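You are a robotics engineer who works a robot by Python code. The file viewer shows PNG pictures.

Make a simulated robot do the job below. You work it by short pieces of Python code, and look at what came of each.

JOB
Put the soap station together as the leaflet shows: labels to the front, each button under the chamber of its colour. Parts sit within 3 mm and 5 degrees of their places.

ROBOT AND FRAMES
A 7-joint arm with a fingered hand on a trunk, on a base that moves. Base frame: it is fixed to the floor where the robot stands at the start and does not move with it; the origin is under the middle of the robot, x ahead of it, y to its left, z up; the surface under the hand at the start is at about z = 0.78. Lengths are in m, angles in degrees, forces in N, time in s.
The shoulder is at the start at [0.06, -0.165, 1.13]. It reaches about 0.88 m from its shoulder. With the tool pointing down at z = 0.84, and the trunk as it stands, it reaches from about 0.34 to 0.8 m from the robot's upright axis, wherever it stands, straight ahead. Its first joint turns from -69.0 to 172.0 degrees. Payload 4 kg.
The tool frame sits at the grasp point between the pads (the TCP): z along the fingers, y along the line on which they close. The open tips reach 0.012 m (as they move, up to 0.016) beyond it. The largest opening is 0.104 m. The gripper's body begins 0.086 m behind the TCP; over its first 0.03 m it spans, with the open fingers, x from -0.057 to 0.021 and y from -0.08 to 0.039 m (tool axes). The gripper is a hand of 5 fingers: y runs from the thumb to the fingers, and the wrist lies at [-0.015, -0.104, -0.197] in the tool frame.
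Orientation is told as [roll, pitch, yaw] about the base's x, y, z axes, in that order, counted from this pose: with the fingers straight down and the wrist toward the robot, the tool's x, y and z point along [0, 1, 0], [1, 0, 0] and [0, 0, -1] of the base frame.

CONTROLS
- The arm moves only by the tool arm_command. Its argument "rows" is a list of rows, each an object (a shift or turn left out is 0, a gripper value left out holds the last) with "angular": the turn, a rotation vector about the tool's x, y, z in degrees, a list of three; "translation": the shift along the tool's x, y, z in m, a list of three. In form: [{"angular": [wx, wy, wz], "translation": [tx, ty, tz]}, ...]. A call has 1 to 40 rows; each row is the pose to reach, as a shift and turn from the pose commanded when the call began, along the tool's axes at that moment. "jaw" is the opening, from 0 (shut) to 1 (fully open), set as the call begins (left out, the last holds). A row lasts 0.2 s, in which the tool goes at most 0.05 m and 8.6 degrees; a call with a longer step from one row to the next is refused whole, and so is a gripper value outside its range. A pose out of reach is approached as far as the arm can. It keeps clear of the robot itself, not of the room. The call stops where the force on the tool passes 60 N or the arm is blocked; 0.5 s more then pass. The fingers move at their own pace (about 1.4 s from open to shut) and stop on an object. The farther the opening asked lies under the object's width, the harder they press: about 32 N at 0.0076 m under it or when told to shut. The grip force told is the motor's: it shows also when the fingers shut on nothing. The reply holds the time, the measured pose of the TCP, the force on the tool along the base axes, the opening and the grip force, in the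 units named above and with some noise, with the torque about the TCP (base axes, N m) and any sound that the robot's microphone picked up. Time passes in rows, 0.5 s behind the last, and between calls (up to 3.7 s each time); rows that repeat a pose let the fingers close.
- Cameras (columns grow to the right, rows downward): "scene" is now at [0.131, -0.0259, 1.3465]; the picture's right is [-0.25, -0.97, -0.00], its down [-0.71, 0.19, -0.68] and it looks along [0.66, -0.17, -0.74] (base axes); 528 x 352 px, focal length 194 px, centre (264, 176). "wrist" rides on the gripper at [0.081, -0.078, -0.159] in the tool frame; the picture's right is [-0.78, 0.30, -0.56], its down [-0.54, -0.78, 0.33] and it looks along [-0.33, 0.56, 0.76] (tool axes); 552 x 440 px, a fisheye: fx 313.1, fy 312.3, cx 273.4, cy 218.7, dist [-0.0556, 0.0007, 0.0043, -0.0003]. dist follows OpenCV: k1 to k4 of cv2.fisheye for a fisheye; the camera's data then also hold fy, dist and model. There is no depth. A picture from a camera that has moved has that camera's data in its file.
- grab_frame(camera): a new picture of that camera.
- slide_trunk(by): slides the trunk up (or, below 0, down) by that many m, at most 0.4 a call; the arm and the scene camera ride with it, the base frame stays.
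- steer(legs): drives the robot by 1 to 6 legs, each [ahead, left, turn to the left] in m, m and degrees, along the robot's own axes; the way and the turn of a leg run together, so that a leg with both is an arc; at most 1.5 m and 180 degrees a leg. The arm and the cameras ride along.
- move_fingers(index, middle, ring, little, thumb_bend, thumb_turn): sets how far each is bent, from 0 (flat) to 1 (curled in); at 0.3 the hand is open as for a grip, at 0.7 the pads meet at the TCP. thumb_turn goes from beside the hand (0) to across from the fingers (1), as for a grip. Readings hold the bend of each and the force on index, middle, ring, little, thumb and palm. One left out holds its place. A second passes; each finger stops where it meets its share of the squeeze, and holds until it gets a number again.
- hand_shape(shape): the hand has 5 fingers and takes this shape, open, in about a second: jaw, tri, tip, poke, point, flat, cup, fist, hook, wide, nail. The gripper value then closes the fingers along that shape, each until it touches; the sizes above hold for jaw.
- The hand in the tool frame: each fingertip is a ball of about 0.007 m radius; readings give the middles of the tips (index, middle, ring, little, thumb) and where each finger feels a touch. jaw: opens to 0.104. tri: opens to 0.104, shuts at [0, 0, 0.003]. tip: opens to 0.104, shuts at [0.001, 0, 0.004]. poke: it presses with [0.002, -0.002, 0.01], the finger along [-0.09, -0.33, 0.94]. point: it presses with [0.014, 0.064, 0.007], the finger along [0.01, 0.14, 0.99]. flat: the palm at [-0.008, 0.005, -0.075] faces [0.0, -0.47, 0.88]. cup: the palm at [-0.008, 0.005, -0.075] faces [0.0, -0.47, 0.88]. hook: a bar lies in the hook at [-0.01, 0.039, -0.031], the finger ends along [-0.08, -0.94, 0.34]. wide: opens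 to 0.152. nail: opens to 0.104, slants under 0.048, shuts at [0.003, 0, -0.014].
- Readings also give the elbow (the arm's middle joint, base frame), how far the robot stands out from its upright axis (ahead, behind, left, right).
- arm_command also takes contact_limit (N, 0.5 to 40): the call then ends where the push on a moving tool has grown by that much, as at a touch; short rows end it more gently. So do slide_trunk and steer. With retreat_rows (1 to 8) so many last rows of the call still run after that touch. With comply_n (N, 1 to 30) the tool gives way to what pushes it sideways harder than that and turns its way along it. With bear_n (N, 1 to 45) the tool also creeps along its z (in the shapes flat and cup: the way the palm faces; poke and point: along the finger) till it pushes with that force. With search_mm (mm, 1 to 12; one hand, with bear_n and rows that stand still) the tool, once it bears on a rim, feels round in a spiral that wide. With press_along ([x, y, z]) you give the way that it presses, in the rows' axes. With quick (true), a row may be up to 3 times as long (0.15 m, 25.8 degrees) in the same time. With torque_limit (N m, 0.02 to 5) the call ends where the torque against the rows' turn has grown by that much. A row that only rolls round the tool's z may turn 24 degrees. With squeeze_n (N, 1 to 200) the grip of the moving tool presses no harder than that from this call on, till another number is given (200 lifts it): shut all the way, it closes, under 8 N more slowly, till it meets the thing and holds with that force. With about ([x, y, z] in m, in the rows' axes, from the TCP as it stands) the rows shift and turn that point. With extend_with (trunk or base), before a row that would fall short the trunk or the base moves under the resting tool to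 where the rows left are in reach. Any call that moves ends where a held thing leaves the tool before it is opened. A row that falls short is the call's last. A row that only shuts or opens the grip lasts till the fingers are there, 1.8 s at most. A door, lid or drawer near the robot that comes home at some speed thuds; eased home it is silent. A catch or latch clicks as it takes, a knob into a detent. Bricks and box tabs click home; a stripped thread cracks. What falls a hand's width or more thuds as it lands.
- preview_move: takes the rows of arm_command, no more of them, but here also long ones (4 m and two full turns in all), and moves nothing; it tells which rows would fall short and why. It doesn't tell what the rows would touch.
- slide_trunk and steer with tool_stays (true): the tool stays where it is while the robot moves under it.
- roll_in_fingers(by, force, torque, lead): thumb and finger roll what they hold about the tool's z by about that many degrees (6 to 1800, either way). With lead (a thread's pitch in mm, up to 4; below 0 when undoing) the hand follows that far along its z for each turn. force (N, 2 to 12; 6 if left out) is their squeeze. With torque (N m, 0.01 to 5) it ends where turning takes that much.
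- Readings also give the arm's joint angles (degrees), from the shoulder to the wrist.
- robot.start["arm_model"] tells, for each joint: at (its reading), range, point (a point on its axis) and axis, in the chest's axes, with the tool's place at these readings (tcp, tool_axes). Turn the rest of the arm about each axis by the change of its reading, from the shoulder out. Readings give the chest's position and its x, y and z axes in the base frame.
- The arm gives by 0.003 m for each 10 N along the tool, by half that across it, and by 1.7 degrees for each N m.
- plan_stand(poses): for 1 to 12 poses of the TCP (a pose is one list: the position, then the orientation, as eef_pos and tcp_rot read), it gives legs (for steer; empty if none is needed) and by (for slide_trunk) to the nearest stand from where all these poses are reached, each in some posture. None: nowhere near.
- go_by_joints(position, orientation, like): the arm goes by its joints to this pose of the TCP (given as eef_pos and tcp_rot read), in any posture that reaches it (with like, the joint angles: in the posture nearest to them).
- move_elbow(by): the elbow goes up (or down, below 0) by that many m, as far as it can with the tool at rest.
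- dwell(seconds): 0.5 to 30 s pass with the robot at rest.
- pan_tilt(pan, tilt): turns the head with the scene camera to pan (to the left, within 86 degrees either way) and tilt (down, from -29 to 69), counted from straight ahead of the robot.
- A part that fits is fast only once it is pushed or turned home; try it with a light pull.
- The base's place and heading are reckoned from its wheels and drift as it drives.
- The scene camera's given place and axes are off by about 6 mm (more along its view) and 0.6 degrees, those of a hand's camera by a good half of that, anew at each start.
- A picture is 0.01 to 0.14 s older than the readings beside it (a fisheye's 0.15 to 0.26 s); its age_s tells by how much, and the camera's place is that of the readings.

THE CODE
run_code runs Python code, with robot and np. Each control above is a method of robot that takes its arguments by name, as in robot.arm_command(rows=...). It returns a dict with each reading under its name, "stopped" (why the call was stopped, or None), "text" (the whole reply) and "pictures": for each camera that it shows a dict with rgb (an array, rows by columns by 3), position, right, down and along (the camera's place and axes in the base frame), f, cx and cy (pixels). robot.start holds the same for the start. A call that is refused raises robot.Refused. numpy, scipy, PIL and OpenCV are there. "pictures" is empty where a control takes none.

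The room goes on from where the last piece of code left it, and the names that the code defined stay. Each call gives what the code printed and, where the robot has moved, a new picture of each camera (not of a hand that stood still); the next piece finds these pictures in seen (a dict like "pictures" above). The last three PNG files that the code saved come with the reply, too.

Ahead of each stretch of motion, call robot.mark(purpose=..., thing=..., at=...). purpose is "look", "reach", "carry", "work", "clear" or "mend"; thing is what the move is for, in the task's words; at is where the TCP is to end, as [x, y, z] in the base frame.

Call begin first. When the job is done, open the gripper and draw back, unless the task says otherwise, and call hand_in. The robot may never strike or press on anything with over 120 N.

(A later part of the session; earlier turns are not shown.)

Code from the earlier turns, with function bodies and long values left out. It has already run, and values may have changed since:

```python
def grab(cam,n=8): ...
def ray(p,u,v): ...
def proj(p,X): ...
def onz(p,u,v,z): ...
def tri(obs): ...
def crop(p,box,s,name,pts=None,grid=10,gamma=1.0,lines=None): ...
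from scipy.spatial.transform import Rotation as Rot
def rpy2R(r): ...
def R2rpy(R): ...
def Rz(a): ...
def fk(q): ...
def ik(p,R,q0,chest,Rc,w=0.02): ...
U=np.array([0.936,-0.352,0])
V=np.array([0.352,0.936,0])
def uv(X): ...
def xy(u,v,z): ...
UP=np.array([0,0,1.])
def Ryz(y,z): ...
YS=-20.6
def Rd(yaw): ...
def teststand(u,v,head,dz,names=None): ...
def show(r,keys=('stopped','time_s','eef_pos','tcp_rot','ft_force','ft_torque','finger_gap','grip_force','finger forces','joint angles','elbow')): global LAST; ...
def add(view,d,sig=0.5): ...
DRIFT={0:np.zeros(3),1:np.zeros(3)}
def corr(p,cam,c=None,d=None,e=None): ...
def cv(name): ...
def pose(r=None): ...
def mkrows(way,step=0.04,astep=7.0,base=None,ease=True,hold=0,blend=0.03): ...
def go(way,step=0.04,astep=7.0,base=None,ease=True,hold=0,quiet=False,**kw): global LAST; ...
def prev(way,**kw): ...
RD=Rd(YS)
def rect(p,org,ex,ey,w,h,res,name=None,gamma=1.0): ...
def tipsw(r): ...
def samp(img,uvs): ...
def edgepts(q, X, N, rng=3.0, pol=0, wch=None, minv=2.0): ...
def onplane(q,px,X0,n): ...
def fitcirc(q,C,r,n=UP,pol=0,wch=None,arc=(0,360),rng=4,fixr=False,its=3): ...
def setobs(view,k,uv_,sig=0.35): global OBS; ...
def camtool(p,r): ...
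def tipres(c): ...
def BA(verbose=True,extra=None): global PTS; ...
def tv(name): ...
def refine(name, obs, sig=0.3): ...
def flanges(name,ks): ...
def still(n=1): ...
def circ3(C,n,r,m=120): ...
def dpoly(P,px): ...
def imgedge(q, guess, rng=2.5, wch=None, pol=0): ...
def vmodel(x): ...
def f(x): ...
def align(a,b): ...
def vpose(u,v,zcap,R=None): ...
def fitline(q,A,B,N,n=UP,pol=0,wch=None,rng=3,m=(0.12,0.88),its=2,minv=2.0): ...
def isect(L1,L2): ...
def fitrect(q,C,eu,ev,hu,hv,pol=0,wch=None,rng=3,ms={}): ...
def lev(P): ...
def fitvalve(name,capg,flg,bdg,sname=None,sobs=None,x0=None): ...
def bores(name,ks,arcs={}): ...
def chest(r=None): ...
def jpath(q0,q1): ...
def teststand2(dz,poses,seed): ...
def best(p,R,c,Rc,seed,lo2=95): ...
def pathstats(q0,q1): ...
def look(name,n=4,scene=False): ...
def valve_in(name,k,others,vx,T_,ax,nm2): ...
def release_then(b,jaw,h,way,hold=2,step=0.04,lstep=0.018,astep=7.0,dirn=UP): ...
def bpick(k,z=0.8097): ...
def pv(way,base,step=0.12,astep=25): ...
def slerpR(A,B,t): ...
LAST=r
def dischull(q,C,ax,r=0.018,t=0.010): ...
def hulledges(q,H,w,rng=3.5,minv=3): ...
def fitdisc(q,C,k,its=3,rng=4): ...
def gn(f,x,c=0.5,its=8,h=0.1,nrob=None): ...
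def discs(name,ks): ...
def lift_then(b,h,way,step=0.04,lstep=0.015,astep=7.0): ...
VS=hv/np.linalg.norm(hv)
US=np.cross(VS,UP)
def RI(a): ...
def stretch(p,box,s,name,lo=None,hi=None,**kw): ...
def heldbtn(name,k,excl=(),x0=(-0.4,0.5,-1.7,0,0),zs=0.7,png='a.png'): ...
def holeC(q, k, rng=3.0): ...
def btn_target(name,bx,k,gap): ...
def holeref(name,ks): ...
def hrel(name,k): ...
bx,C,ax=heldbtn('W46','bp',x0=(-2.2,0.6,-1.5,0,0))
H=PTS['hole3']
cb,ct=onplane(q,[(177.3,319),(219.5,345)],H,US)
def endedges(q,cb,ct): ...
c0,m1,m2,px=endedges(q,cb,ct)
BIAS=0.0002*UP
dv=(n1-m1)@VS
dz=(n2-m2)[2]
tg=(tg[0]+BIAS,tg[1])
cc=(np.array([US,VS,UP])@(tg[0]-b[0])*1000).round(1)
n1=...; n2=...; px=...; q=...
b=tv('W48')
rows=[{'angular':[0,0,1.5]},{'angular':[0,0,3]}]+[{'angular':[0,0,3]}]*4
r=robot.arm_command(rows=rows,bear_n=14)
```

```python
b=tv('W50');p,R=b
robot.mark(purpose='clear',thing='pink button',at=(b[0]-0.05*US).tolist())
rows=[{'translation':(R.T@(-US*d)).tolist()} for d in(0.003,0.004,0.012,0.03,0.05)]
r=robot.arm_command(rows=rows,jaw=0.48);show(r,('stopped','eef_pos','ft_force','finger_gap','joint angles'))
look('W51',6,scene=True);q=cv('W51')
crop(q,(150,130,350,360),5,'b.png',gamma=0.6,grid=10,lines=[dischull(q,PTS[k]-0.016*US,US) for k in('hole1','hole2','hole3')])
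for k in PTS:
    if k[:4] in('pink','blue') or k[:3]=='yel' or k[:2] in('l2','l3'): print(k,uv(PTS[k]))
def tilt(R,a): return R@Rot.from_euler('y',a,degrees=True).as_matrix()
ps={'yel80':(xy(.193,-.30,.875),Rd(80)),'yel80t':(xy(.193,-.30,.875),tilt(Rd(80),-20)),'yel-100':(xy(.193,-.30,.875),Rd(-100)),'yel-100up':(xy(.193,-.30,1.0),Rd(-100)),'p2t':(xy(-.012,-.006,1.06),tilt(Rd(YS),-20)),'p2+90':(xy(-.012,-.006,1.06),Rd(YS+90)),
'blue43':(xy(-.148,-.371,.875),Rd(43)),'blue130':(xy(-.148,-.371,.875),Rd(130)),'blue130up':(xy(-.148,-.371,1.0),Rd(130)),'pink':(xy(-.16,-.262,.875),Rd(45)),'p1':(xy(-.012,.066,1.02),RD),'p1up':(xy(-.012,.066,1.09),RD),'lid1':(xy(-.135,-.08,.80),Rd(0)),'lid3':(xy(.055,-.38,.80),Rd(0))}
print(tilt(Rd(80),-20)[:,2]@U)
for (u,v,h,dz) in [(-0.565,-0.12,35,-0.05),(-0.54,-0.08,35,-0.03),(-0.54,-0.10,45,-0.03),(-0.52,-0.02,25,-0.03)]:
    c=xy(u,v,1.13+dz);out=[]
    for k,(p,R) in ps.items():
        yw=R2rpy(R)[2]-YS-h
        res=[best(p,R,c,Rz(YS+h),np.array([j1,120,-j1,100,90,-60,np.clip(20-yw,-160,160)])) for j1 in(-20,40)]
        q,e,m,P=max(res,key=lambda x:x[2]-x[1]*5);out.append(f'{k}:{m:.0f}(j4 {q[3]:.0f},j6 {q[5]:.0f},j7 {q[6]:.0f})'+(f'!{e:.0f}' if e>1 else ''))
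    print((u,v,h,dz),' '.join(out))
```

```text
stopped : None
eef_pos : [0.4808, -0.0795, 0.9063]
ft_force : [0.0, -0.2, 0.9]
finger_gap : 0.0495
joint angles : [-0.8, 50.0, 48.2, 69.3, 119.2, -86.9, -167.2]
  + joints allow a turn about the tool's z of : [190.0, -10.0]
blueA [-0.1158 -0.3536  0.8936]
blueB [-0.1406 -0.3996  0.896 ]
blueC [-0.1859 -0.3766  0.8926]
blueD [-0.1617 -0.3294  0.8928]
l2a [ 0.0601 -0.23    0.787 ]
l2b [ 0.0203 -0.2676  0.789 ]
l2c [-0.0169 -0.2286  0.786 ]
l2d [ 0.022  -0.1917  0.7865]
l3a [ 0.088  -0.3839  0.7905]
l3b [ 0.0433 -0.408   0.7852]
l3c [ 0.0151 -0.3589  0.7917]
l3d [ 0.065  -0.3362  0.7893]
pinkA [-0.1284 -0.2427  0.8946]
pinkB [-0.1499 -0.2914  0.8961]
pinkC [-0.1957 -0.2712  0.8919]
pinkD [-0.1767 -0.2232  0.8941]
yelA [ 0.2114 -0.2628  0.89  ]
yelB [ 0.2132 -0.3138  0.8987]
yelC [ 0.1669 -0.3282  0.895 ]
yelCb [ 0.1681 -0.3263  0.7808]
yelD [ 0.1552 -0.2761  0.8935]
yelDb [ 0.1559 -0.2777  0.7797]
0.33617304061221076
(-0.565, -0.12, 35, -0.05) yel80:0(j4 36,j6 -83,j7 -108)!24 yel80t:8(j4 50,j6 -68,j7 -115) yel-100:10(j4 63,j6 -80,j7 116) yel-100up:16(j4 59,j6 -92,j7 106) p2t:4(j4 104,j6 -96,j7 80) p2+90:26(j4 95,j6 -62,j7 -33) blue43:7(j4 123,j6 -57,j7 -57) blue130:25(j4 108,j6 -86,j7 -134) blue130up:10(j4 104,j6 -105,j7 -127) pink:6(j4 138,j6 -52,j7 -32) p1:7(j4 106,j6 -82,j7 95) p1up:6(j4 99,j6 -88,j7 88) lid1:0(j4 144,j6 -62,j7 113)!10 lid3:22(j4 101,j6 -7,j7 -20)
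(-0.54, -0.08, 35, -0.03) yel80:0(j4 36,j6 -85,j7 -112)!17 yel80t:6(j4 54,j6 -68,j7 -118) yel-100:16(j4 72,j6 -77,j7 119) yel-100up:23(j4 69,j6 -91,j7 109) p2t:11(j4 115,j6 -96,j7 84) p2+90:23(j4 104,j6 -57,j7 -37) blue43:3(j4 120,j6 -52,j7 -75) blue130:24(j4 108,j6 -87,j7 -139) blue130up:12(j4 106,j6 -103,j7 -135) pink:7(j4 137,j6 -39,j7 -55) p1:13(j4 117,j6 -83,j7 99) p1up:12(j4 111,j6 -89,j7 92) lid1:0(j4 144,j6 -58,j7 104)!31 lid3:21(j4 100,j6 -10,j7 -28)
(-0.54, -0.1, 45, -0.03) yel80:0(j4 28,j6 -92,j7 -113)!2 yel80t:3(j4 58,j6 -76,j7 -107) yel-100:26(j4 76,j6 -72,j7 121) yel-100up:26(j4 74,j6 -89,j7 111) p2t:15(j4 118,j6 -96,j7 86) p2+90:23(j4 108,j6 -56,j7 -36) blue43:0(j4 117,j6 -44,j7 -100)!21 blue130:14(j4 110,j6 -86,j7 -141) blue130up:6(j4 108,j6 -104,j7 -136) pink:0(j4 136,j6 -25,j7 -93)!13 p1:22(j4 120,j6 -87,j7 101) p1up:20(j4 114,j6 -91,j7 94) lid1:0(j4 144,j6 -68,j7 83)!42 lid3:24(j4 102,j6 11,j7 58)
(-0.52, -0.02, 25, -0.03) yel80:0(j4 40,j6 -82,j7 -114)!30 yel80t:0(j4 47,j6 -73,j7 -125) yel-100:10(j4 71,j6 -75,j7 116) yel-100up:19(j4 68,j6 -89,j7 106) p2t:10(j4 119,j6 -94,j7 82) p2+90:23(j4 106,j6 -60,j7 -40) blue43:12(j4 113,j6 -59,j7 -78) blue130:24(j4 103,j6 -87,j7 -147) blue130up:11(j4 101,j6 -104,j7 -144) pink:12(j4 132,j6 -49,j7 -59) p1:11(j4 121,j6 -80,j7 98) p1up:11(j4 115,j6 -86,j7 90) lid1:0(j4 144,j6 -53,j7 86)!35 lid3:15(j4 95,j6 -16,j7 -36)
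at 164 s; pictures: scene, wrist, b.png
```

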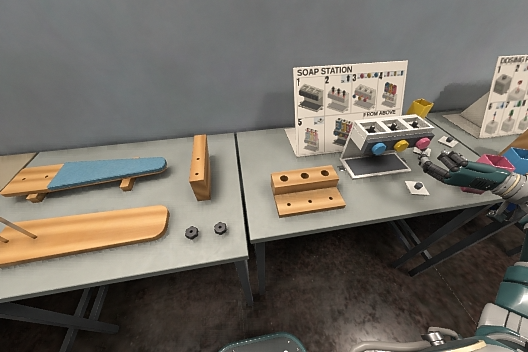

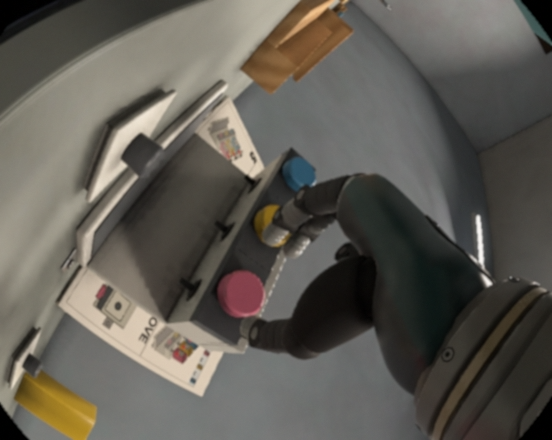

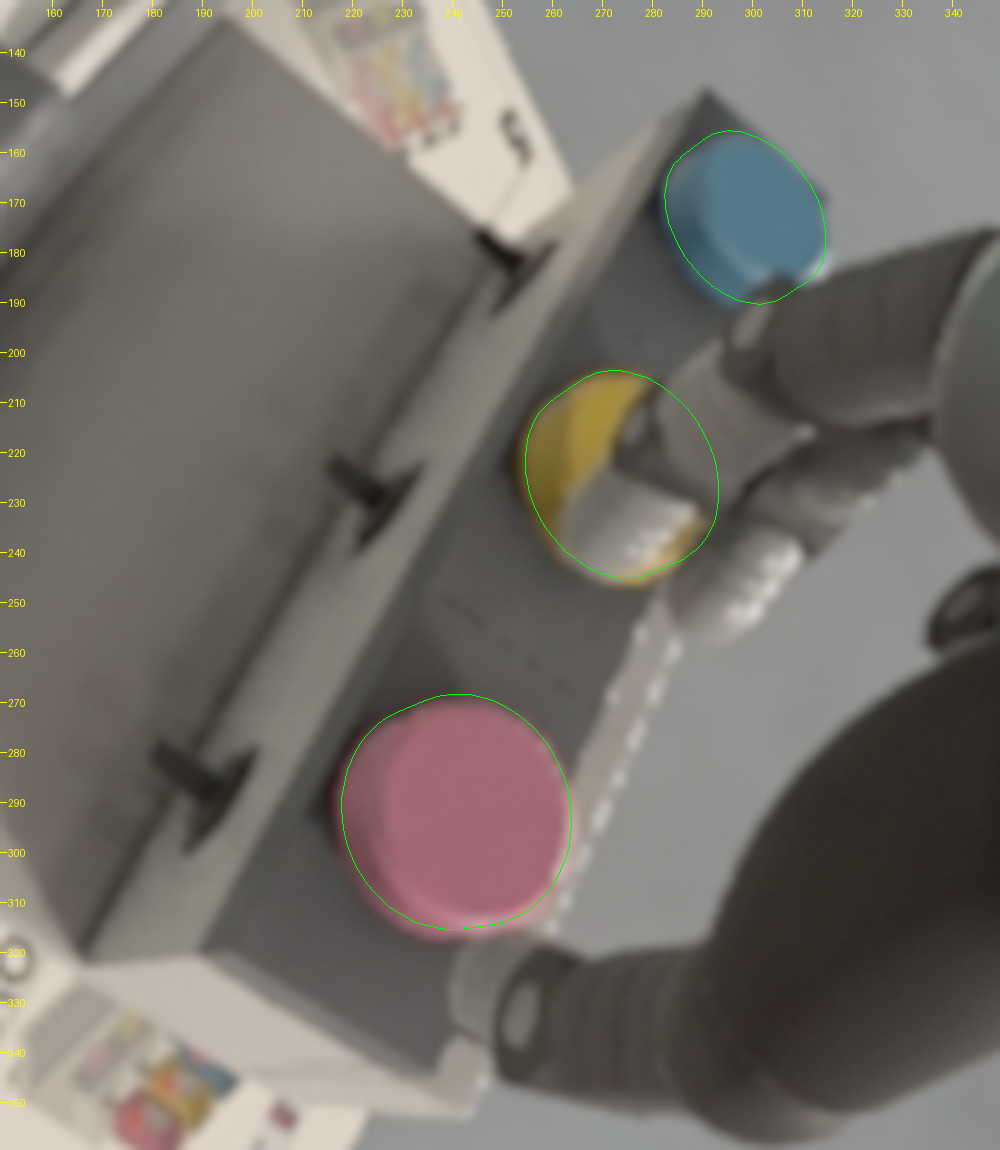

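```python
ps={'yel80t':(xy(.187,-.295,.875),tilt(Rd(80),-22)),'yel-100':(xy(.187,-.295,.875),Rd(-100)),'p2t':(xy(-.012,-.006,1.06),tilt(Rd(YS),-22)),'p2+90':(xy(-.012,-.006,1.06),Rd(YS+90)),
'blue43':(xy(-.151,-.365,.875),Rd(43)),'blue130':(xy(-.151,-.365,.875),Rd(130)),'pink':(xy(-.163,-.257,.875),Rd(45)),'p1':(xy(-.012,.066,1.02),RD),'lid1':(xy(-.135,-.08,.80),Rd(70)),'lid3':(xy(.055,-.38,.80),Rd(30))}
for (u,v,h,dz) in [(-0.54,-0.08,35,-0.03),(-0.56,-0.10,33,-0.03),(-0.55,-0.06,28,-0.03)]:
    c=xy(u,v,1.13+dz);print((u,v,h,dz))
    for k,(p,R) in ps.items():
        yw=R2rpy(R)[2]-YS-h
        res=[best(p,R,c,Rz(YS+h),np.array([j1,120,-j1,100,90,-60,np.clip(20-yw,-160,160)]),lo2=70) for j1 in(-30,10,50)]
        q,e,m,P=max(res,key=lambda x:x[2]-x[1]*5);print(f'  {k:8s}',q.round(),round(e),'margin',round(m),'elb',uv(P[3]).round(2))
```

```text
(-0.54, -0.08, 35, -0.03)
  yel80t   [ -43.   97.   26.   59.  147.  -66. -115.] 0 margin 17 elb [-0.17 -0.43  1.13]
  yel-100  [-49. 123.  15.  74.  90. -78. 120.] 0 margin 17 elb [-0.11 -0.32  1.21]
  p2t      [-36. 138.  50. 114.  87. -97.  83.] 0 margin 9 elb [-0.14 -0.26  1.3 ]
  p2+90    [-29. 112.  43. 104. 129. -63. -30.] 0 margin 35 elb [-0.16 -0.39  1.22]
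  blue43   [ 69. 144. -94. 121. 136. -50. -75.] 0 margin 3 elb [-0.48 -0.5   1.19]
  blue130  [  45.  123.  -75.  109.  133.  -87. -138.] 0 margin 24 elb [-0.32 -0.49  1.22]
  pink     [ 67. 140. -90. 138. 123. -39. -53.] 0 margin 6 elb [-0.45 -0.5   1.2 ]
  p1       [-44. 134.  55. 117.  81. -83.  99.] 0 margin 13 elb [-0.12 -0.26  1.27]
  lid1     [ 19. 100. -48. 133.  95. -28. -28.] 0 margin 11 elb [-0.21 -0.45  1.15]
  lid3     [  78.  111. -102.   87.  131.  -43.  -61.] 0 margin 33 elb [-0.29 -0.5   1.12]
(-0.56, -0.1, 33, -0.03)
  yel80t   [  82.   79.  -88.   54.  133.  -71. -109.] 0 margin 9 elb [-0.17 -0.43  1.09]
  yel-100  [-58. 130.  21.  66.  94. -77. 118.] 0 margin 8 elb [-0.12 -0.31  1.2 ]
  p2t      [-41. 143.  52. 107.  87. -95.  81.] 0 margin 4 elb [-0.16 -0.26  1.31]
  p2+90    [-37. 119.  47.  98. 133. -61. -33.] 0 margin 28 elb [-0.17 -0.38  1.24]
  blue43   [ 67. 138. -91. 122. 134. -47. -69.] 0 margin 9 elb [-0.47 -0.53  1.2 ]
  blue130  [  37.  118.  -64.  108.  135.  -86. -134.] 0 margin 29 elb [-0.32 -0.5   1.22]
  pink     [ 75. 131. -90. 137. 112. -43. -39.] 0 margin 7 elb [-0.44 -0.54  1.16]
  p1       [-47. 140.  56. 109.  81. -80.  97.] 0 margin 7 elb [-0.14 -0.26  1.28]
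  lid1     [ 54.  89. -76. 129.  91. -39. -25.] 0 margin 15 elb [-0.22 -0.47  1.09]
  lid3     [ 65. 104. -91.  86. 134. -40. -60.] 0 margin 30 elb [-0.29 -0.51  1.13]
(-0.55, -0.06, 28, -0.03)
  yel80t   [  83.   74.  -88.   49.  133.  -74. -113.] 0 margin 4 elb [-0.17 -0.41  1.09]
  yel-100  [-59. 132.  23.  66.  93. -76. 116.] 0 margin 7 elb [-0.12 -0.3   1.2 ]
  p2t      [-40. 142.  54. 111.  86. -94.  80.] 0 margin 5 elb [-0.16 -0.26  1.31]
  p2+90    [-38. 119.  48. 100. 135. -62. -37.] 0 margin 28 elb [-0.18 -0.37  1.24]
  blue43   [ 69. 134. -90. 118. 134. -52. -73.] 0 margin 13 elb [-0.48 -0.5   1.18]
  blue130  [  28.  117.  -58.  105.  136.  -87. -140.] 0 margin 28 elb [-0.32 -0.47  1.23]
  pink     [ 76. 130. -90. 134. 116. -47. -47.] 0 margin 10 elb [-0.46 -0.51  1.15]
  p1       [-47. 139.  58. 113.  81. -79.  96.] 0 margin 8 elb [-0.14 -0.26  1.28]
  lid1     [ 51.  89. -72. 129.  95. -40. -32.] 0 margin 15 elb [-0.24 -0.46  1.09]
  lid3     [ 66. 100. -91.  82. 134. -44. -64.] 0 margin 30 elb [-0.3  -0.49  1.12]
at 164 s; pictures: none, as the robot has not moved
```

```python
b=tv('W51');RT=Rd(YS+65)
way=[(xy(-0.15,-0.05,0.95),slerpR(b[1],RT,0.3)),(xy(-0.19,-0.01,1.06),RT)]
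prev(way,base=b)
robot.mark(purpose='reach',thing='yellow chamber',at=xy(0.187,-0.295,0.875).tolist())
go(way,base=b,jaw=0.8,astep=6.5)
look('W52',6,scene=True)
x,y,h=LAST['robot x, y, heading'];print(x,y,h,LAST['stands out'])
```

```text
every row is in reach
fingertips at the last pose, as now bent (base frame): [[0.455, 0.042, 1.054], [0.467, 0.029, 1.054], [0.451, -0.009, 1.113], [0.458, -0.018, 1.12], [0.414, -0.01, 1.056]]
stopped : None
time_s : 167.4
eef_pos : [0.4388, 0.0131, 1.0587]
tcp_rot : [0.2, 0.3, 44.5]
ft_force : [-0.2, 0.8, 0.1]
ft_torque : [0.01, 0.03, -0.01]
finger_gap : 0.0853
grip_force : 0.0
finger forces : [0.0, 0.1, 0.0, 0.0, 0.0, 0.0]
joint angles : [-25.8, 97.3, 54.2, 69.4, 124.4, -107.9, -65.8]
elbow : [0.1588, 0.1217, 1.1088]
  + joints allow a turn about the tool's z of : [130.0, -20.0]
0.2458 0.6213 -20.2 [0.459, 0.24, 0.24, 0.66]
at 167 s; pictures: scene, wrist
```

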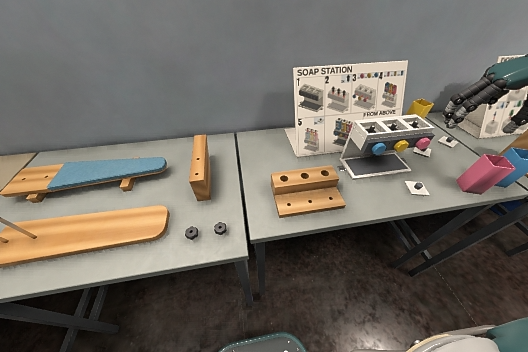

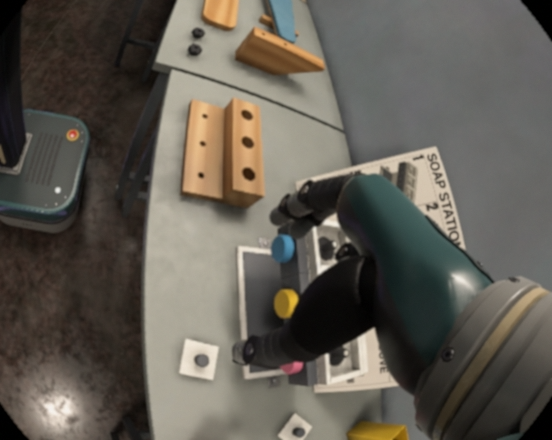

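```python
def leg_to(u,v,hd):
    x,y,h=LAST['robot x, y, heading'];d=xy(u,v,0)[:2]-[x,y];th=hd-h;s=np.sinc(np.radians(th)/2/np.pi)
    l=Rz(-h-th/2)[:2,:2]@d/s;return [float(l[0]),float(l[1]),float(th)]
L=leg_to(-0.54,-0.08,YS+35);print(L)
r=robot.steer(legs=[L]);show(r);print(r['robot x, y, heading'],r['chest position'],uv(r['eef_pos']))
r=robot.pan_tilt(pan=-42,tilt=45);LAST=r
STAND=3;DRIFT[3]=DRIFT[2].copy()
look('W53',6,scene=True);q=cv('W53');qs=cv('S53')
ks=['hole1','hole2','hole3','p1BL','p1BR','p2BL','p2BR','topFL','topFR','topBL','topBR','tiFL','tiFR','rFR']+[k for k in PTS if k[:4] in('pink','blue') or k[:3]=='yel' or k[:2] in('l2','l3')]
crop(q,(0,0,552,440),2,'a.png',grid=20,pts=proj(q,np.array([PTS[k] for k in ks])))
crop(qs,(120,70,440,300),4,'b.png',grid=20,pts=proj(qs,np.array([PTS[k] for k in ks])))
```

```text
[-0.13322807966879122, -0.5690636833229532, 34.599999999999994]
stopped : None
time_s : 171.8
eef_pos : [0.5911, -0.3306, 1.0588]
tcp_rot : [0.0, 0.3, 79.2]
ft_force : [-0.3, -0.2, 0.6]
ft_torque : [0.02, 0.04, 0.02]
finger_gap : 0.0853
grip_force : 0.2
finger forces : [0.1, 0.0, 0.0, 0.0, 0.0, 0.0]
joint angles : [-25.7, 97.3, 54.2, 69.6, 124.4, -107.8, -65.7]
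elbow : [0.3031, -0.4013, 1.1077]
[0.0875, 0.0593, 14.8] [0.0875, 0.0565, 1.0594] [ 0.0728 -0.2756  1.0588]
at 173 s; pictures: scene, wrist, a.png, b.png
```

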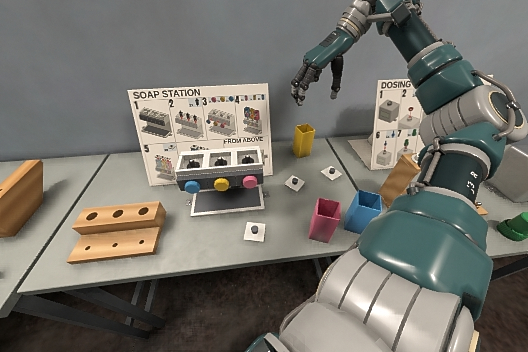

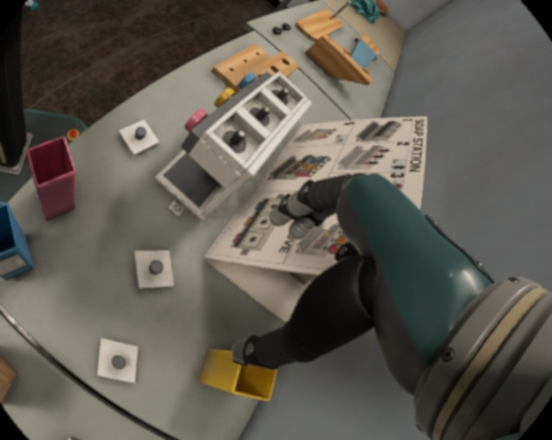

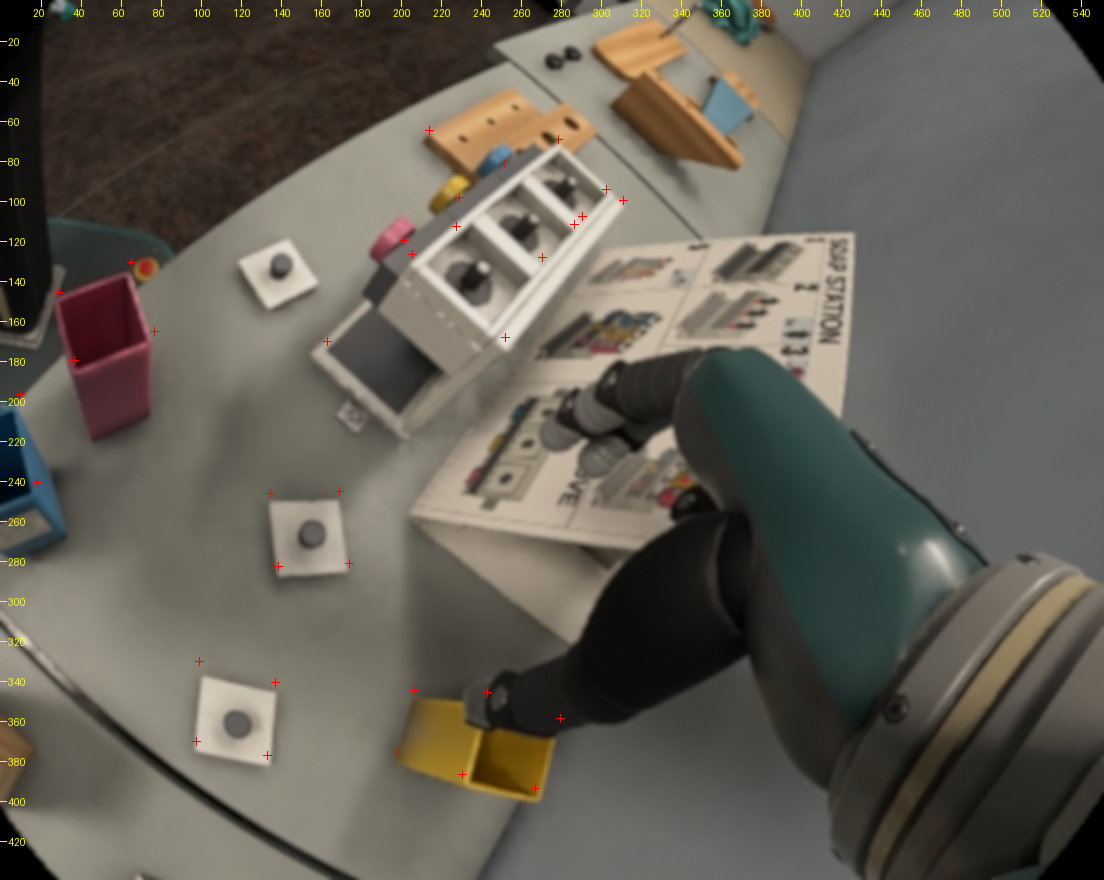

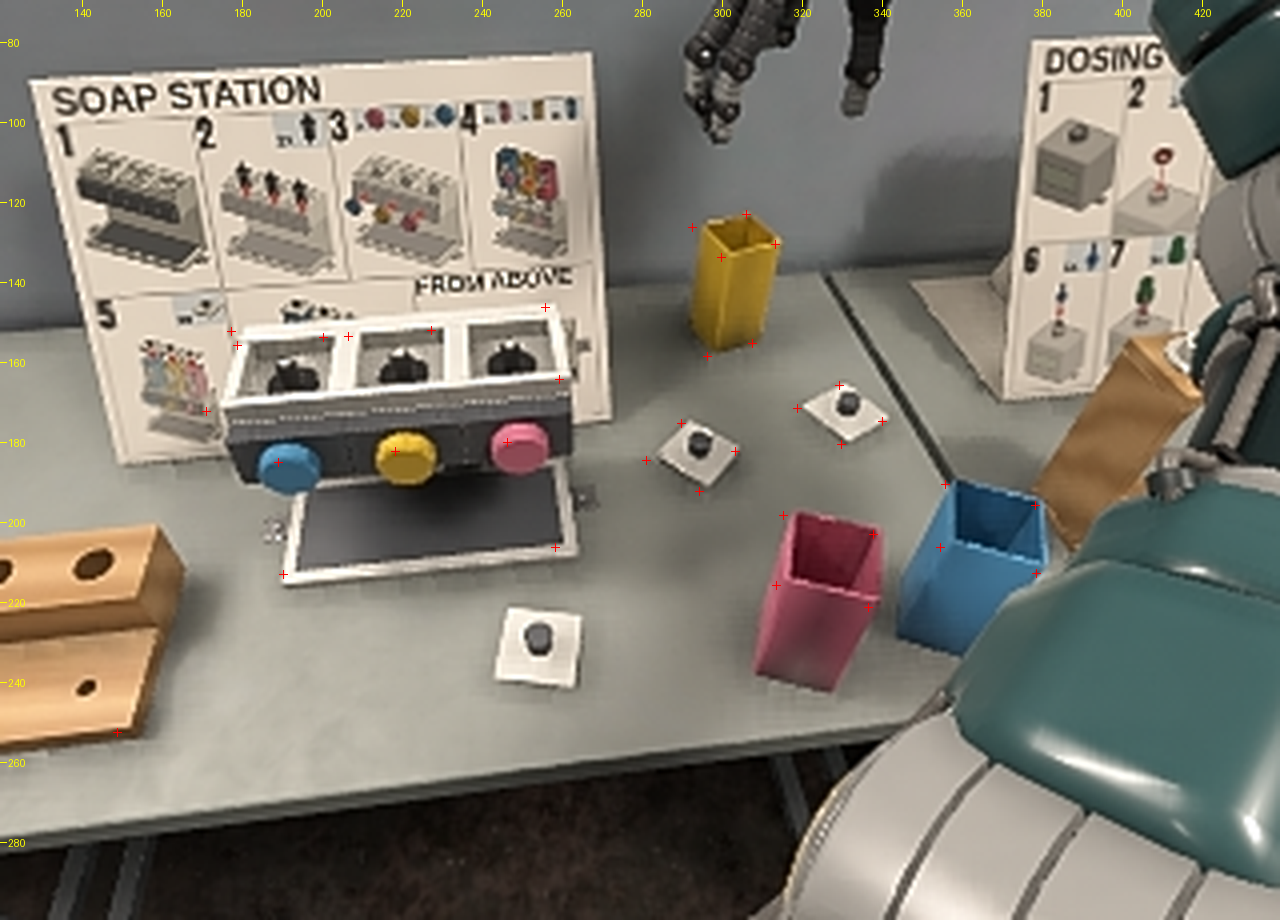

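```python
print(uv(q['position']))
crop(q,(185,335,290,410),10,'a.png',grid=5,gamma=0.8)
crop(q,(0,110,190,395),4,'b.png',grid=10,gamma=0.8)
crop(q,(145,60,325,230),6,'c.png',grid=10)
```

```text
[ 0.0021 -0.3671  1.2227]
at 173 s; pictures: a.png, b.png, c.png
```

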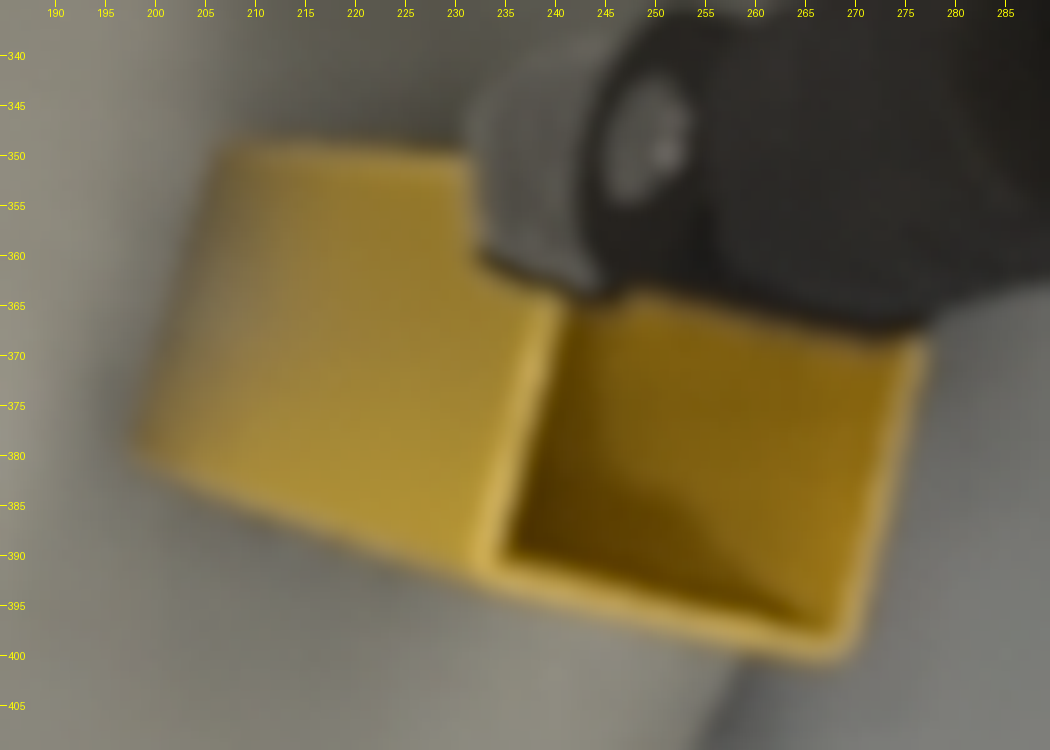

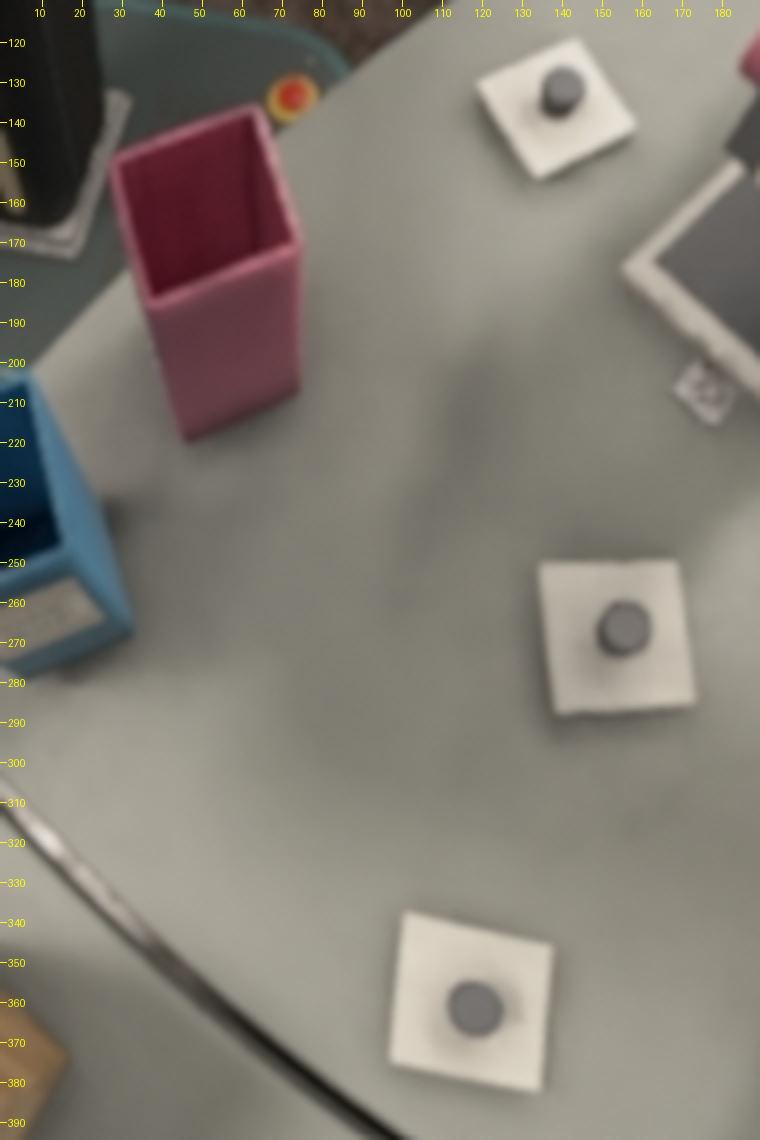

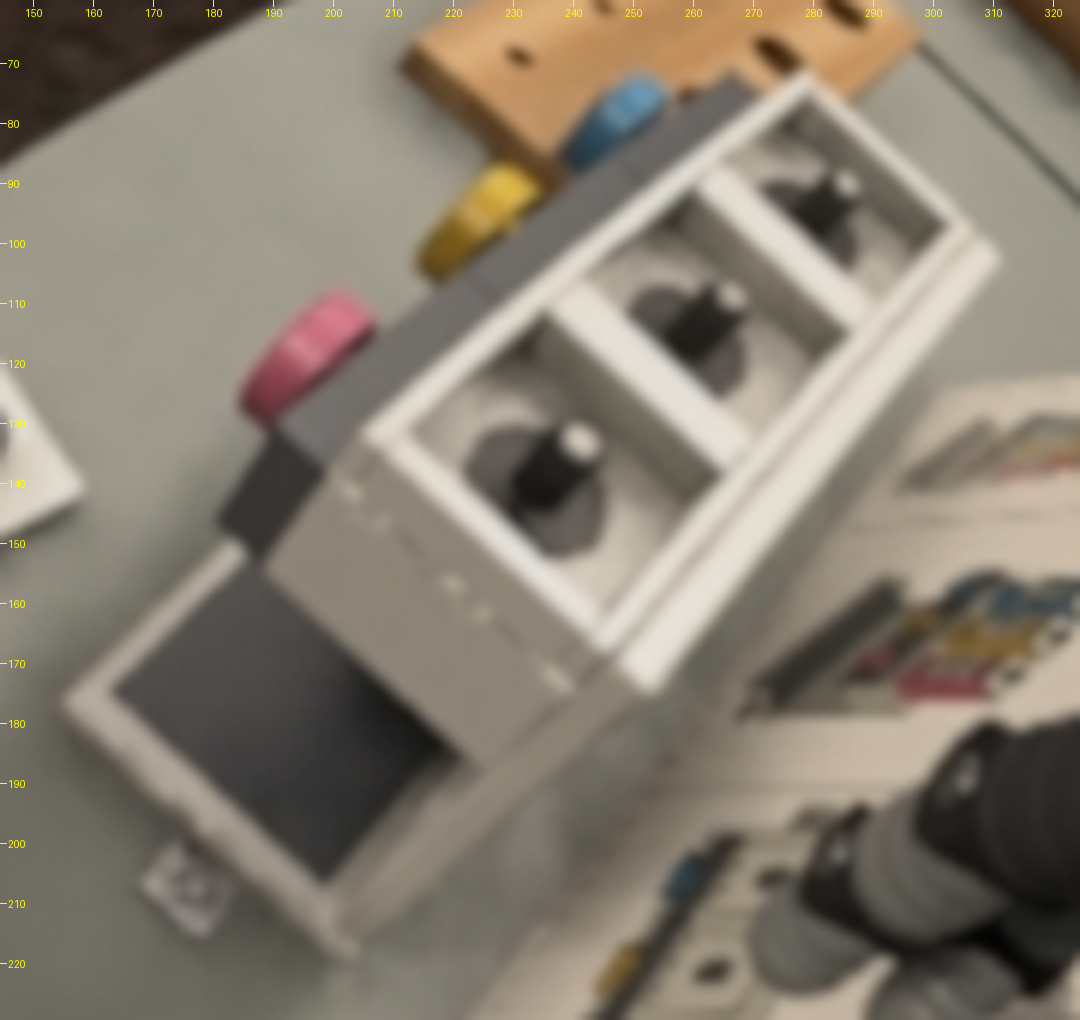

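```python
crop(qs,(275,112,390,250),8,'a.png',grid=5)
crop(qs,(165,138,275,250),10,'b.png',grid=5,gamma=1.2)
```

```text
at 173 s; pictures: a.png, b.png
```

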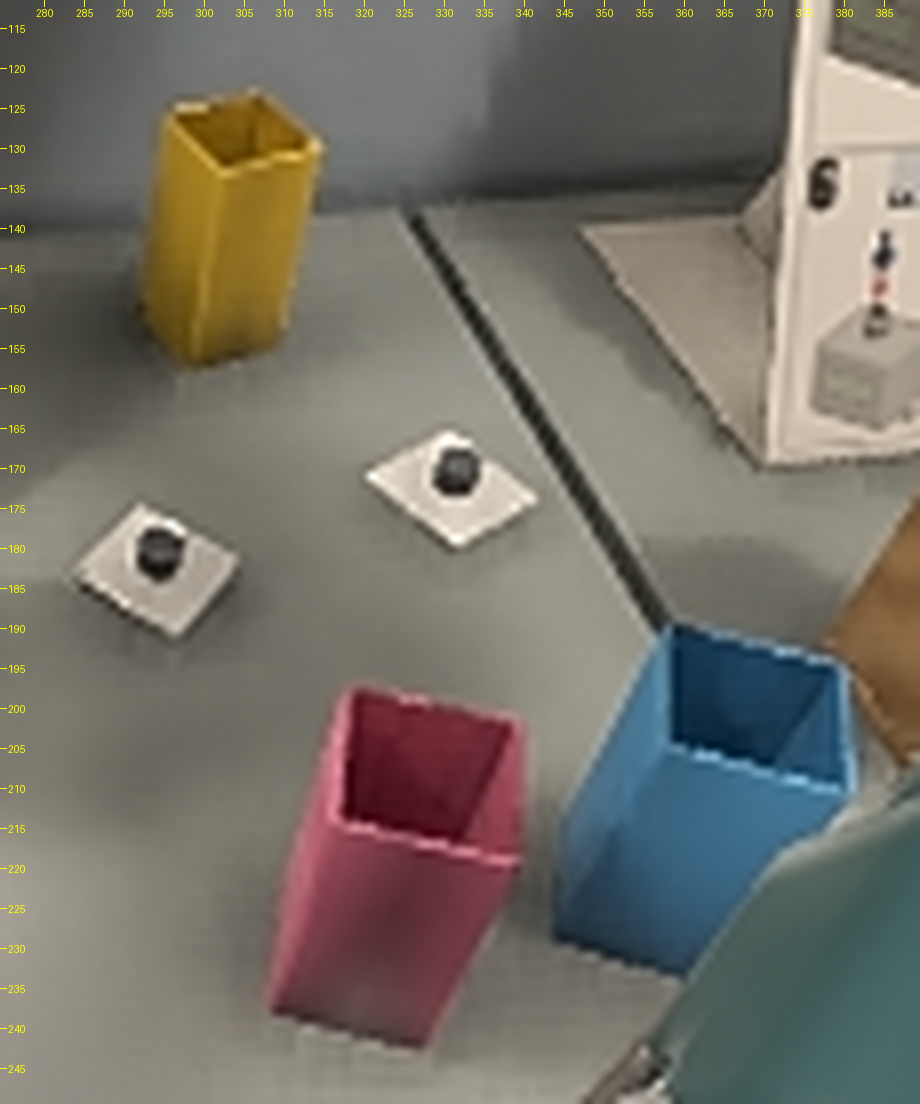

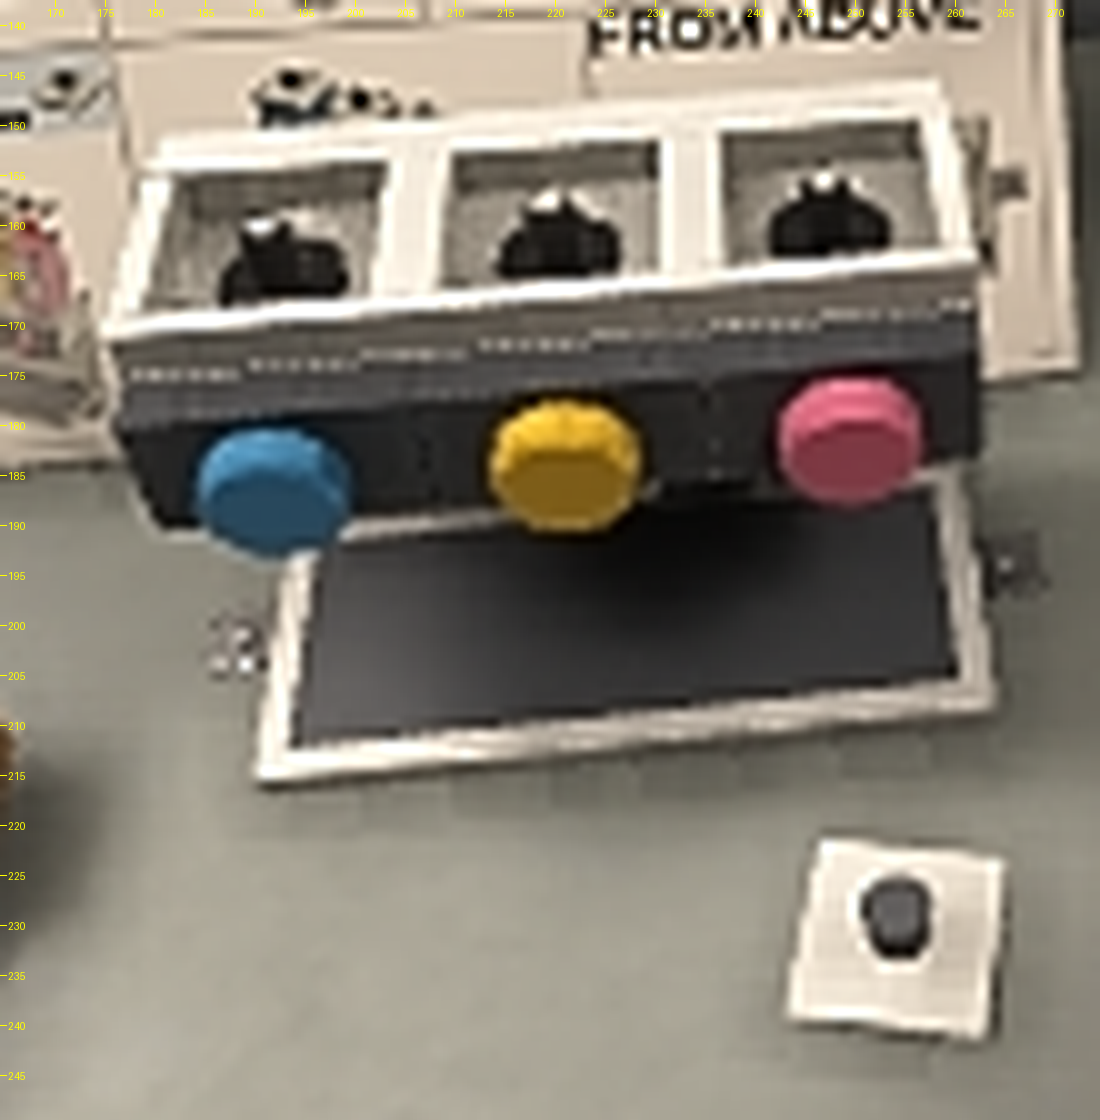

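```python
add('W53',{'yelC':(231.3,392.8),'yelB':(270,401.3),'yelCb':(197,379.5),'yelDb':(205.8,349),'pinkD':(64.75,135.25),'pinkC':(26.75,148.5),'pinkB':(36,187.25),'pinkA':(75.25,171),'blueD':(7.5,201.25),'blueA':(17.5,248.75),
'l2c':(134,250.25),'l2d':(169.25,249.5),'l2a':(173.75,285.5),'l2b':(138.25,288.25),'l3c':(100,337),'l3d':(138,345.5),'l3a':(135,382.5),'l3b':(96.5,375),
'topFL':(278.8,71.2),'topFR':(204.8,131.7),'topBR':(253.2,175.3),'topBL':(311.7,102.7),'p1BL':(302.8,97.2),'p2BL':(286.2,115.3),'tiFR':(162.5,174.8),'k1':(140.5,131),'k2':(156,266),'k3':(118.25,361.75),'c1':(285.3,90),'c2':(266.3,108.5),'c3':(241.2,132.8)},0.6)
add('S53',{'yelA':(295.1,124.4),'yelB':(306.5,122.75),'yelC':(314.9,130.25),'yelD':(302,132.75),'yelDb':(298.5,157.4),'yelCb':(310.1,155),'l2a':(291.9,174.25),'l2b':(304.6,181.5),'l2c':(296.6,191.25),'l2d':(283.5,183),'l3a':(330.75,165),'l3b':(342,173.6),'l3c':(331.6,180.25),'l3d':(319.9,170.9),
'pinkA':(317.6,197.25),'pinkB':(339.75,201),'pinkC':(339.5,219.75),'pinkD':(316.1,214.6),'blueA':(357.6,189),'blueB':(380.5,194.1),'blueC':(381.6,210.6),'blueD':(357.5,205),'topFL':(174.5,171),'topFR':(262.5,163.4),'topBR':(258.2,145.6),'topBL':(180.5,151.8),'tiFL':(193.5,212.4),'tiFR':(260.3,205.5),'k1':(254.4,228.6),'c1':(190.4,160),'c2':(219.5,157.4),'c3':(246.8,155.2)},0.5)
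add('W2',{'k1':(180.3,266.3),'k2':(283,232.3)},0.6);add('W0',{'k1':(49.5,159.3),'k2':(171,179.8),'k3':(234,233)},0.7)
add('W14',{'c3':(235,292)},0.4);add('W21',{'c2':(250.4,287.3)},0.4);add('W26',{'c1':(243.6,289.7)},0.4)
L1={'W0':[(60,146.8),(67,172.5),(40,183.2),(33.3,156.3)],'S1':[(393.5,218.5),(414.3,219.8),(419,240.5),(397.8,239.2)],'S2':[(337,204.4),(352.8,205.6),(356.8,219.6),(339.7,218.5)],'W2':[(176.5,245),(199.75,268),(180.5,291),(155.75,267.75)],'W53':[(144,118.75),(158.75,141.25),(134,154.5),(118.5,130.75)],'S53':[(246.4,221.5),(265,223.4),(263.3,241.3),(243.1,239.5)]}
ref=np.array([onz(cv('W2'),*p,0.79) for p in L1['W2']])
for v,ps_ in L1.items():
    for p in ps_:
        X=onz(cv(v),*p,0.79);i=np.linalg.norm(ref-X,axis=1).argmin();setobs(v,'l1'+'abcd'[i],p,0.6)
def lev2(P):
    r=list(lev(P))
    for grp in(['pinkA','pinkB','pinkC','pinkD','blueA','blueB','blueC','blueD','yelA','yelB','yelC','yelD'],[f'l{i}{c}' for i in(1,2,3) for c in'abcd'],['k1','k2','k3'],['c1','c2','c3']):
        z=np.array([P[k][2] for k in grp]);r+=list((z-z.mean())/3e-4)
    return np.array(r)
import io,contextlib
def BAq(names,extra=lev2):
    s=io.StringIO()
    with contextlib.redirect_stdout(s): BA(names,extra)
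    for l in s.getvalue().split('\n'):
        if ' rms ' in l and l.endswith('[]') and l.split()[0] not in ('W53','S53'): continue
        print(l)
BAq([k for k in PTS if k[:4] in('pink','blue') or k[:3]=='yel']+['k1','k2','k3','c1','c2','c3','bore1','bore2','bore3','p1BL','p1BR','p2BL','p2BR']+[f'l{i}{c}' for i in(1,2,3) for c in'abcd'])
```

```text
cal {'scene': array([ 6.883 ,  2.1345,  4.2016, -0.0769,  0.1569, -0.0533]), 'wrist': array([-0.6923, -3.0761, -6.8222,  0.1413,  0.2292,  0.1506])} {0: array([ 2.8726,  3.3443, -0.0063]), 1: array([0., 0., 0.]), 2: array([-1.0536, -0.6383,  0.0445]), 3: array([-1.771 ,  6.7176, -0.0099])} 
sd [1.12 1.2  0.87 0.11 0.1  0.08 0.41 0.44 0.56 0.09 0.08 0.07 0.84 0.85
 0.11 0.44 0.37 0.09 0.92 0.93 0.14] 
tips [-0.6 -0.1 -0.4 -1.2  1.   0.6  1.   2.1 -0.9  0.7  0.4  1.8 -0.4 -0.2]
S53 rms 0.27 ve [ 0.15  0.06 -0.06  0.03 -0.02 -0.  ] []
W53 rms 0.27 ve [-0.16 -0.05  0.02  0.01 -0.    0.03] []
blueA [ 0.3875 -0.3378  0.8941] [-0.1153 -0.354   0.8941] [1.  1.  0.9]
blueB [ 0.3479 -0.3726  0.8943] [-0.1401 -0.4006  0.8943] [1.2 1.1 0.9]
blueC [ 0.3127 -0.3339  0.8942] [-0.1867 -0.3767  0.8942] [1.1 1.1 0.9]
blueD [ 0.3515 -0.2975  0.8942] [-0.1631 -0.329   0.8942] [1.  0.9 0.9]
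bore1 [0.6308 0.0197 0.9264] [-0.0133  0.0662  0.9264] [0.5 0.4 0.7]
bore2 [ 0.6061 -0.0476  0.9264] [-0.0128 -0.0055  0.9264] [0.5 0.4 0.7]
bore3 [ 0.581  -0.1149  0.9265] [-0.0126 -0.0773  0.9265] [0.7 0.6 0.7]
c1 [0.631  0.0208 0.9493] [-0.0136  0.0673  0.9493] [0.8 0.8 0.8]
c2 [ 0.6062 -0.0473  0.9493] [-0.0128 -0.0051  0.9493] [0.6 0.6 0.8]
c3 [ 0.581  -0.1148  0.9494] [-0.0127 -0.0772  0.9494] [0.6 0.6 0.8]
k1 [ 0.4577 -0.0707  0.8022] [-0.1436 -0.0793  0.8022] [0.8 0.8 1.2]
k2 [ 0.5587 -0.2686  0.8022] [ 0.0207 -0.229   0.8022] [1.  0.9 1.2]
k3 [ 0.5394 -0.4138  0.8021] [ 0.0536 -0.3717  0.8021] [1.3 1.1 1.3]
l1a [ 0.495  -0.0642  0.7885] [-0.111  -0.0601  0.7885] [0.7 0.7 0.9]
l1b [ 0.4649 -0.1083  0.7884] [-0.1236 -0.112   0.7884] [0.7 0.7 0.9]
l1c [ 0.4207 -0.0786  0.7883] [-0.1754 -0.0998  0.7883] [0.7 0.7 0.9]
l1d [ 0.4506 -0.0336  0.7884] [-0.1633 -0.0471  0.7884] [0.7 0.7 0.9]
l2a [ 0.5943 -0.2833  0.7884] [ 0.0591 -0.2302  0.7884] [1.1 0.9 0.9]
l2b [ 0.5449 -0.3047  0.7884] [ 0.0205 -0.2676  0.7884] [1.1 0.9 0.9]
l2c [ 0.5225 -0.2548  0.7884] [-0.0181 -0.2288  0.7884] [1.  0.9 0.9]
l2d [ 0.5726 -0.2339  0.7884] [ 0.0215 -0.1916  0.7884] [1.1 0.9 0.9]
l3a [ 0.5691 -0.4382  0.7884] [ 0.0901 -0.3841  0.7884] [1.3 1.1 1. ]
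l3b [ 0.515  -0.4435  0.7884] [ 0.0413 -0.4081  0.7884] [1.3 1.1 1. ]
l3c [ 0.509  -0.3897  0.7884] [ 0.0167 -0.3598  0.7884] [1.2 1.  1. ]
l3d [ 0.5633 -0.3842  0.7884] [ 0.0657 -0.3356  0.7884] [1.2 1.  1. ]
p1BL [0.6666 0.0366 0.9455] [0.0142 0.0946 0.9455] [0.7 0.5 0.8]
p1BR [ 0.6483 -0.0161  0.9455] [0.0156 0.0389 0.9455] [0.7 0.5 0.8]
p2BL [ 0.642  -0.0309  0.9455] [0.015  0.0228 0.9455] [0.7 0.5 0.8]
p2BR [ 0.6227 -0.0825  0.9455] [ 0.015  -0.0323  0.9455] [0.7 0.6 0.8]
pinkA [ 0.4141 -0.2287  0.8942] [-0.1288 -0.2425  0.8942] [0.9 0.8 0.9]
pinkB [ 0.3779 -0.2673  0.8942] [-0.149  -0.2914  0.8942] [0.9 0.9 0.9]
pinkC [ 0.3399 -0.2308  0.8943] [-0.1975 -0.2706  0.8943] [0.9 1.  0.9]
pinkD [ 0.3759 -0.1928  0.8942] [-0.1772 -0.2224  0.8942] [0.9 0.9 0.9]
yelA [ 0.7217 -0.3669  0.8942] [ 0.2078 -0.2636  0.8942] [2.1 1.4 0.9]
yelB [ 0.7162 -0.4188  0.8942] [ 0.2209 -0.3141  0.8942] [1.5 1.1 0.9]
yelC [ 0.6616 -0.4136  0.8942] [ 0.168  -0.3285  0.8942] [1.4 1.  0.9]
yelCb [ 0.6602 -0.4116  0.7828] [ 0.166  -0.3271  0.7828] [1.9 1.2 2.7]
yelD [ 0.6679 -0.3604  0.8942] [ 0.1551 -0.2765  0.8942] [1.8 1.3 0.9]
yelDb [ 0.6651 -0.3614  0.7834] [ 0.1529 -0.2784  0.7834] [1.7 1.1 2.5]
at 173 s; pictures: none, as the robot has not moved
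```

```python
def sq(pre,cs):
    Q=np.array([PTS[pre+c] for c in cs]);C=Q.mean(0);a=np.degrees(np.arctan2(Q[:,1]-C[1],Q[:,0]-C[0]))-45
    yaw=np.degrees(np.angle(np.exp(4j*np.radians(a)).mean()))/4;return C,yaw,np.linalg.norm(Q-C,axis=1).mean()*np.sqrt(2)
for p_,cs in(('yel','ABCD'),('pink','ABCD'),('blue','ABCD'),('l1','abcd'),('l2','abcd'),('l3','abcd')): print(p_,*sq(p_,cs))
CY,yy,_=sq('yel','ABCD');RYL=tilt(Rd(yy+90),-20);b=tv('W53')
way=[(CY+[0,0,0.075]-0.03*U-0.015*V,RYL)]
pv(way+[(CY+[0,0,0.03],RYL),(CY-[0,0,0.02],RYL),(CY+[0,0,0.1],RYL)],b,0.04,7)
go(way,base=b)
look('W54',8,scene=True);q=cv('W54');print(uv(q['position']))
crop(q,(150,220,330,380),6,'a.png',grid=10,gamma=0.8,pts=proj(q,np.array([PTS['yel'+c] for c in['A','B','C','D','Cb','Db']])))
```

```text
yel [ 0.6918 -0.3899  0.8942] -6.268629345655152 0.05369441038804654
pink [ 0.3769 -0.2299  0.8942] -43.39263266664574 0.0526007692311116
blue [ 0.3499 -0.3354  0.8942] 42.12729250029024 0.05306044913347389
l1 [ 0.4578 -0.0712  0.7884] -34.077570737720485 0.05364617849130749
l2 [ 0.5586 -0.2692  0.7884] 23.490071069254853 0.05416034746002207
l3 [ 0.5391 -0.4139  0.7884] 5.93058970074946 0.05435231044412913
9 every row is in reach
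stopped : None
time_s : 174.7
eef_pos : [0.6598, -0.4, 0.97]
tcp_rot : [-19.9, 0.0, 83.7]
ft_force : [0.5, -0.8, 0.8]
ft_torque : [0.03, -0.01, 0.01]
finger_gap : 0.0853
grip_force : 0.0
finger forces : [0.0, 0.1, 0.1, 0.0, 0.0, 0.1]
joint angles : [-31.9, 92.7, 48.7, 61.5, 122.8, -90.6, -97.7]
elbow : [0.295, -0.4031, 1.0759]
  + joints allow a turn about the tool's z of : [250.0, -80.0]
[ 0.0446 -0.4222  1.0952]
at 175 s; pictures: scene, wrist, a.png
```

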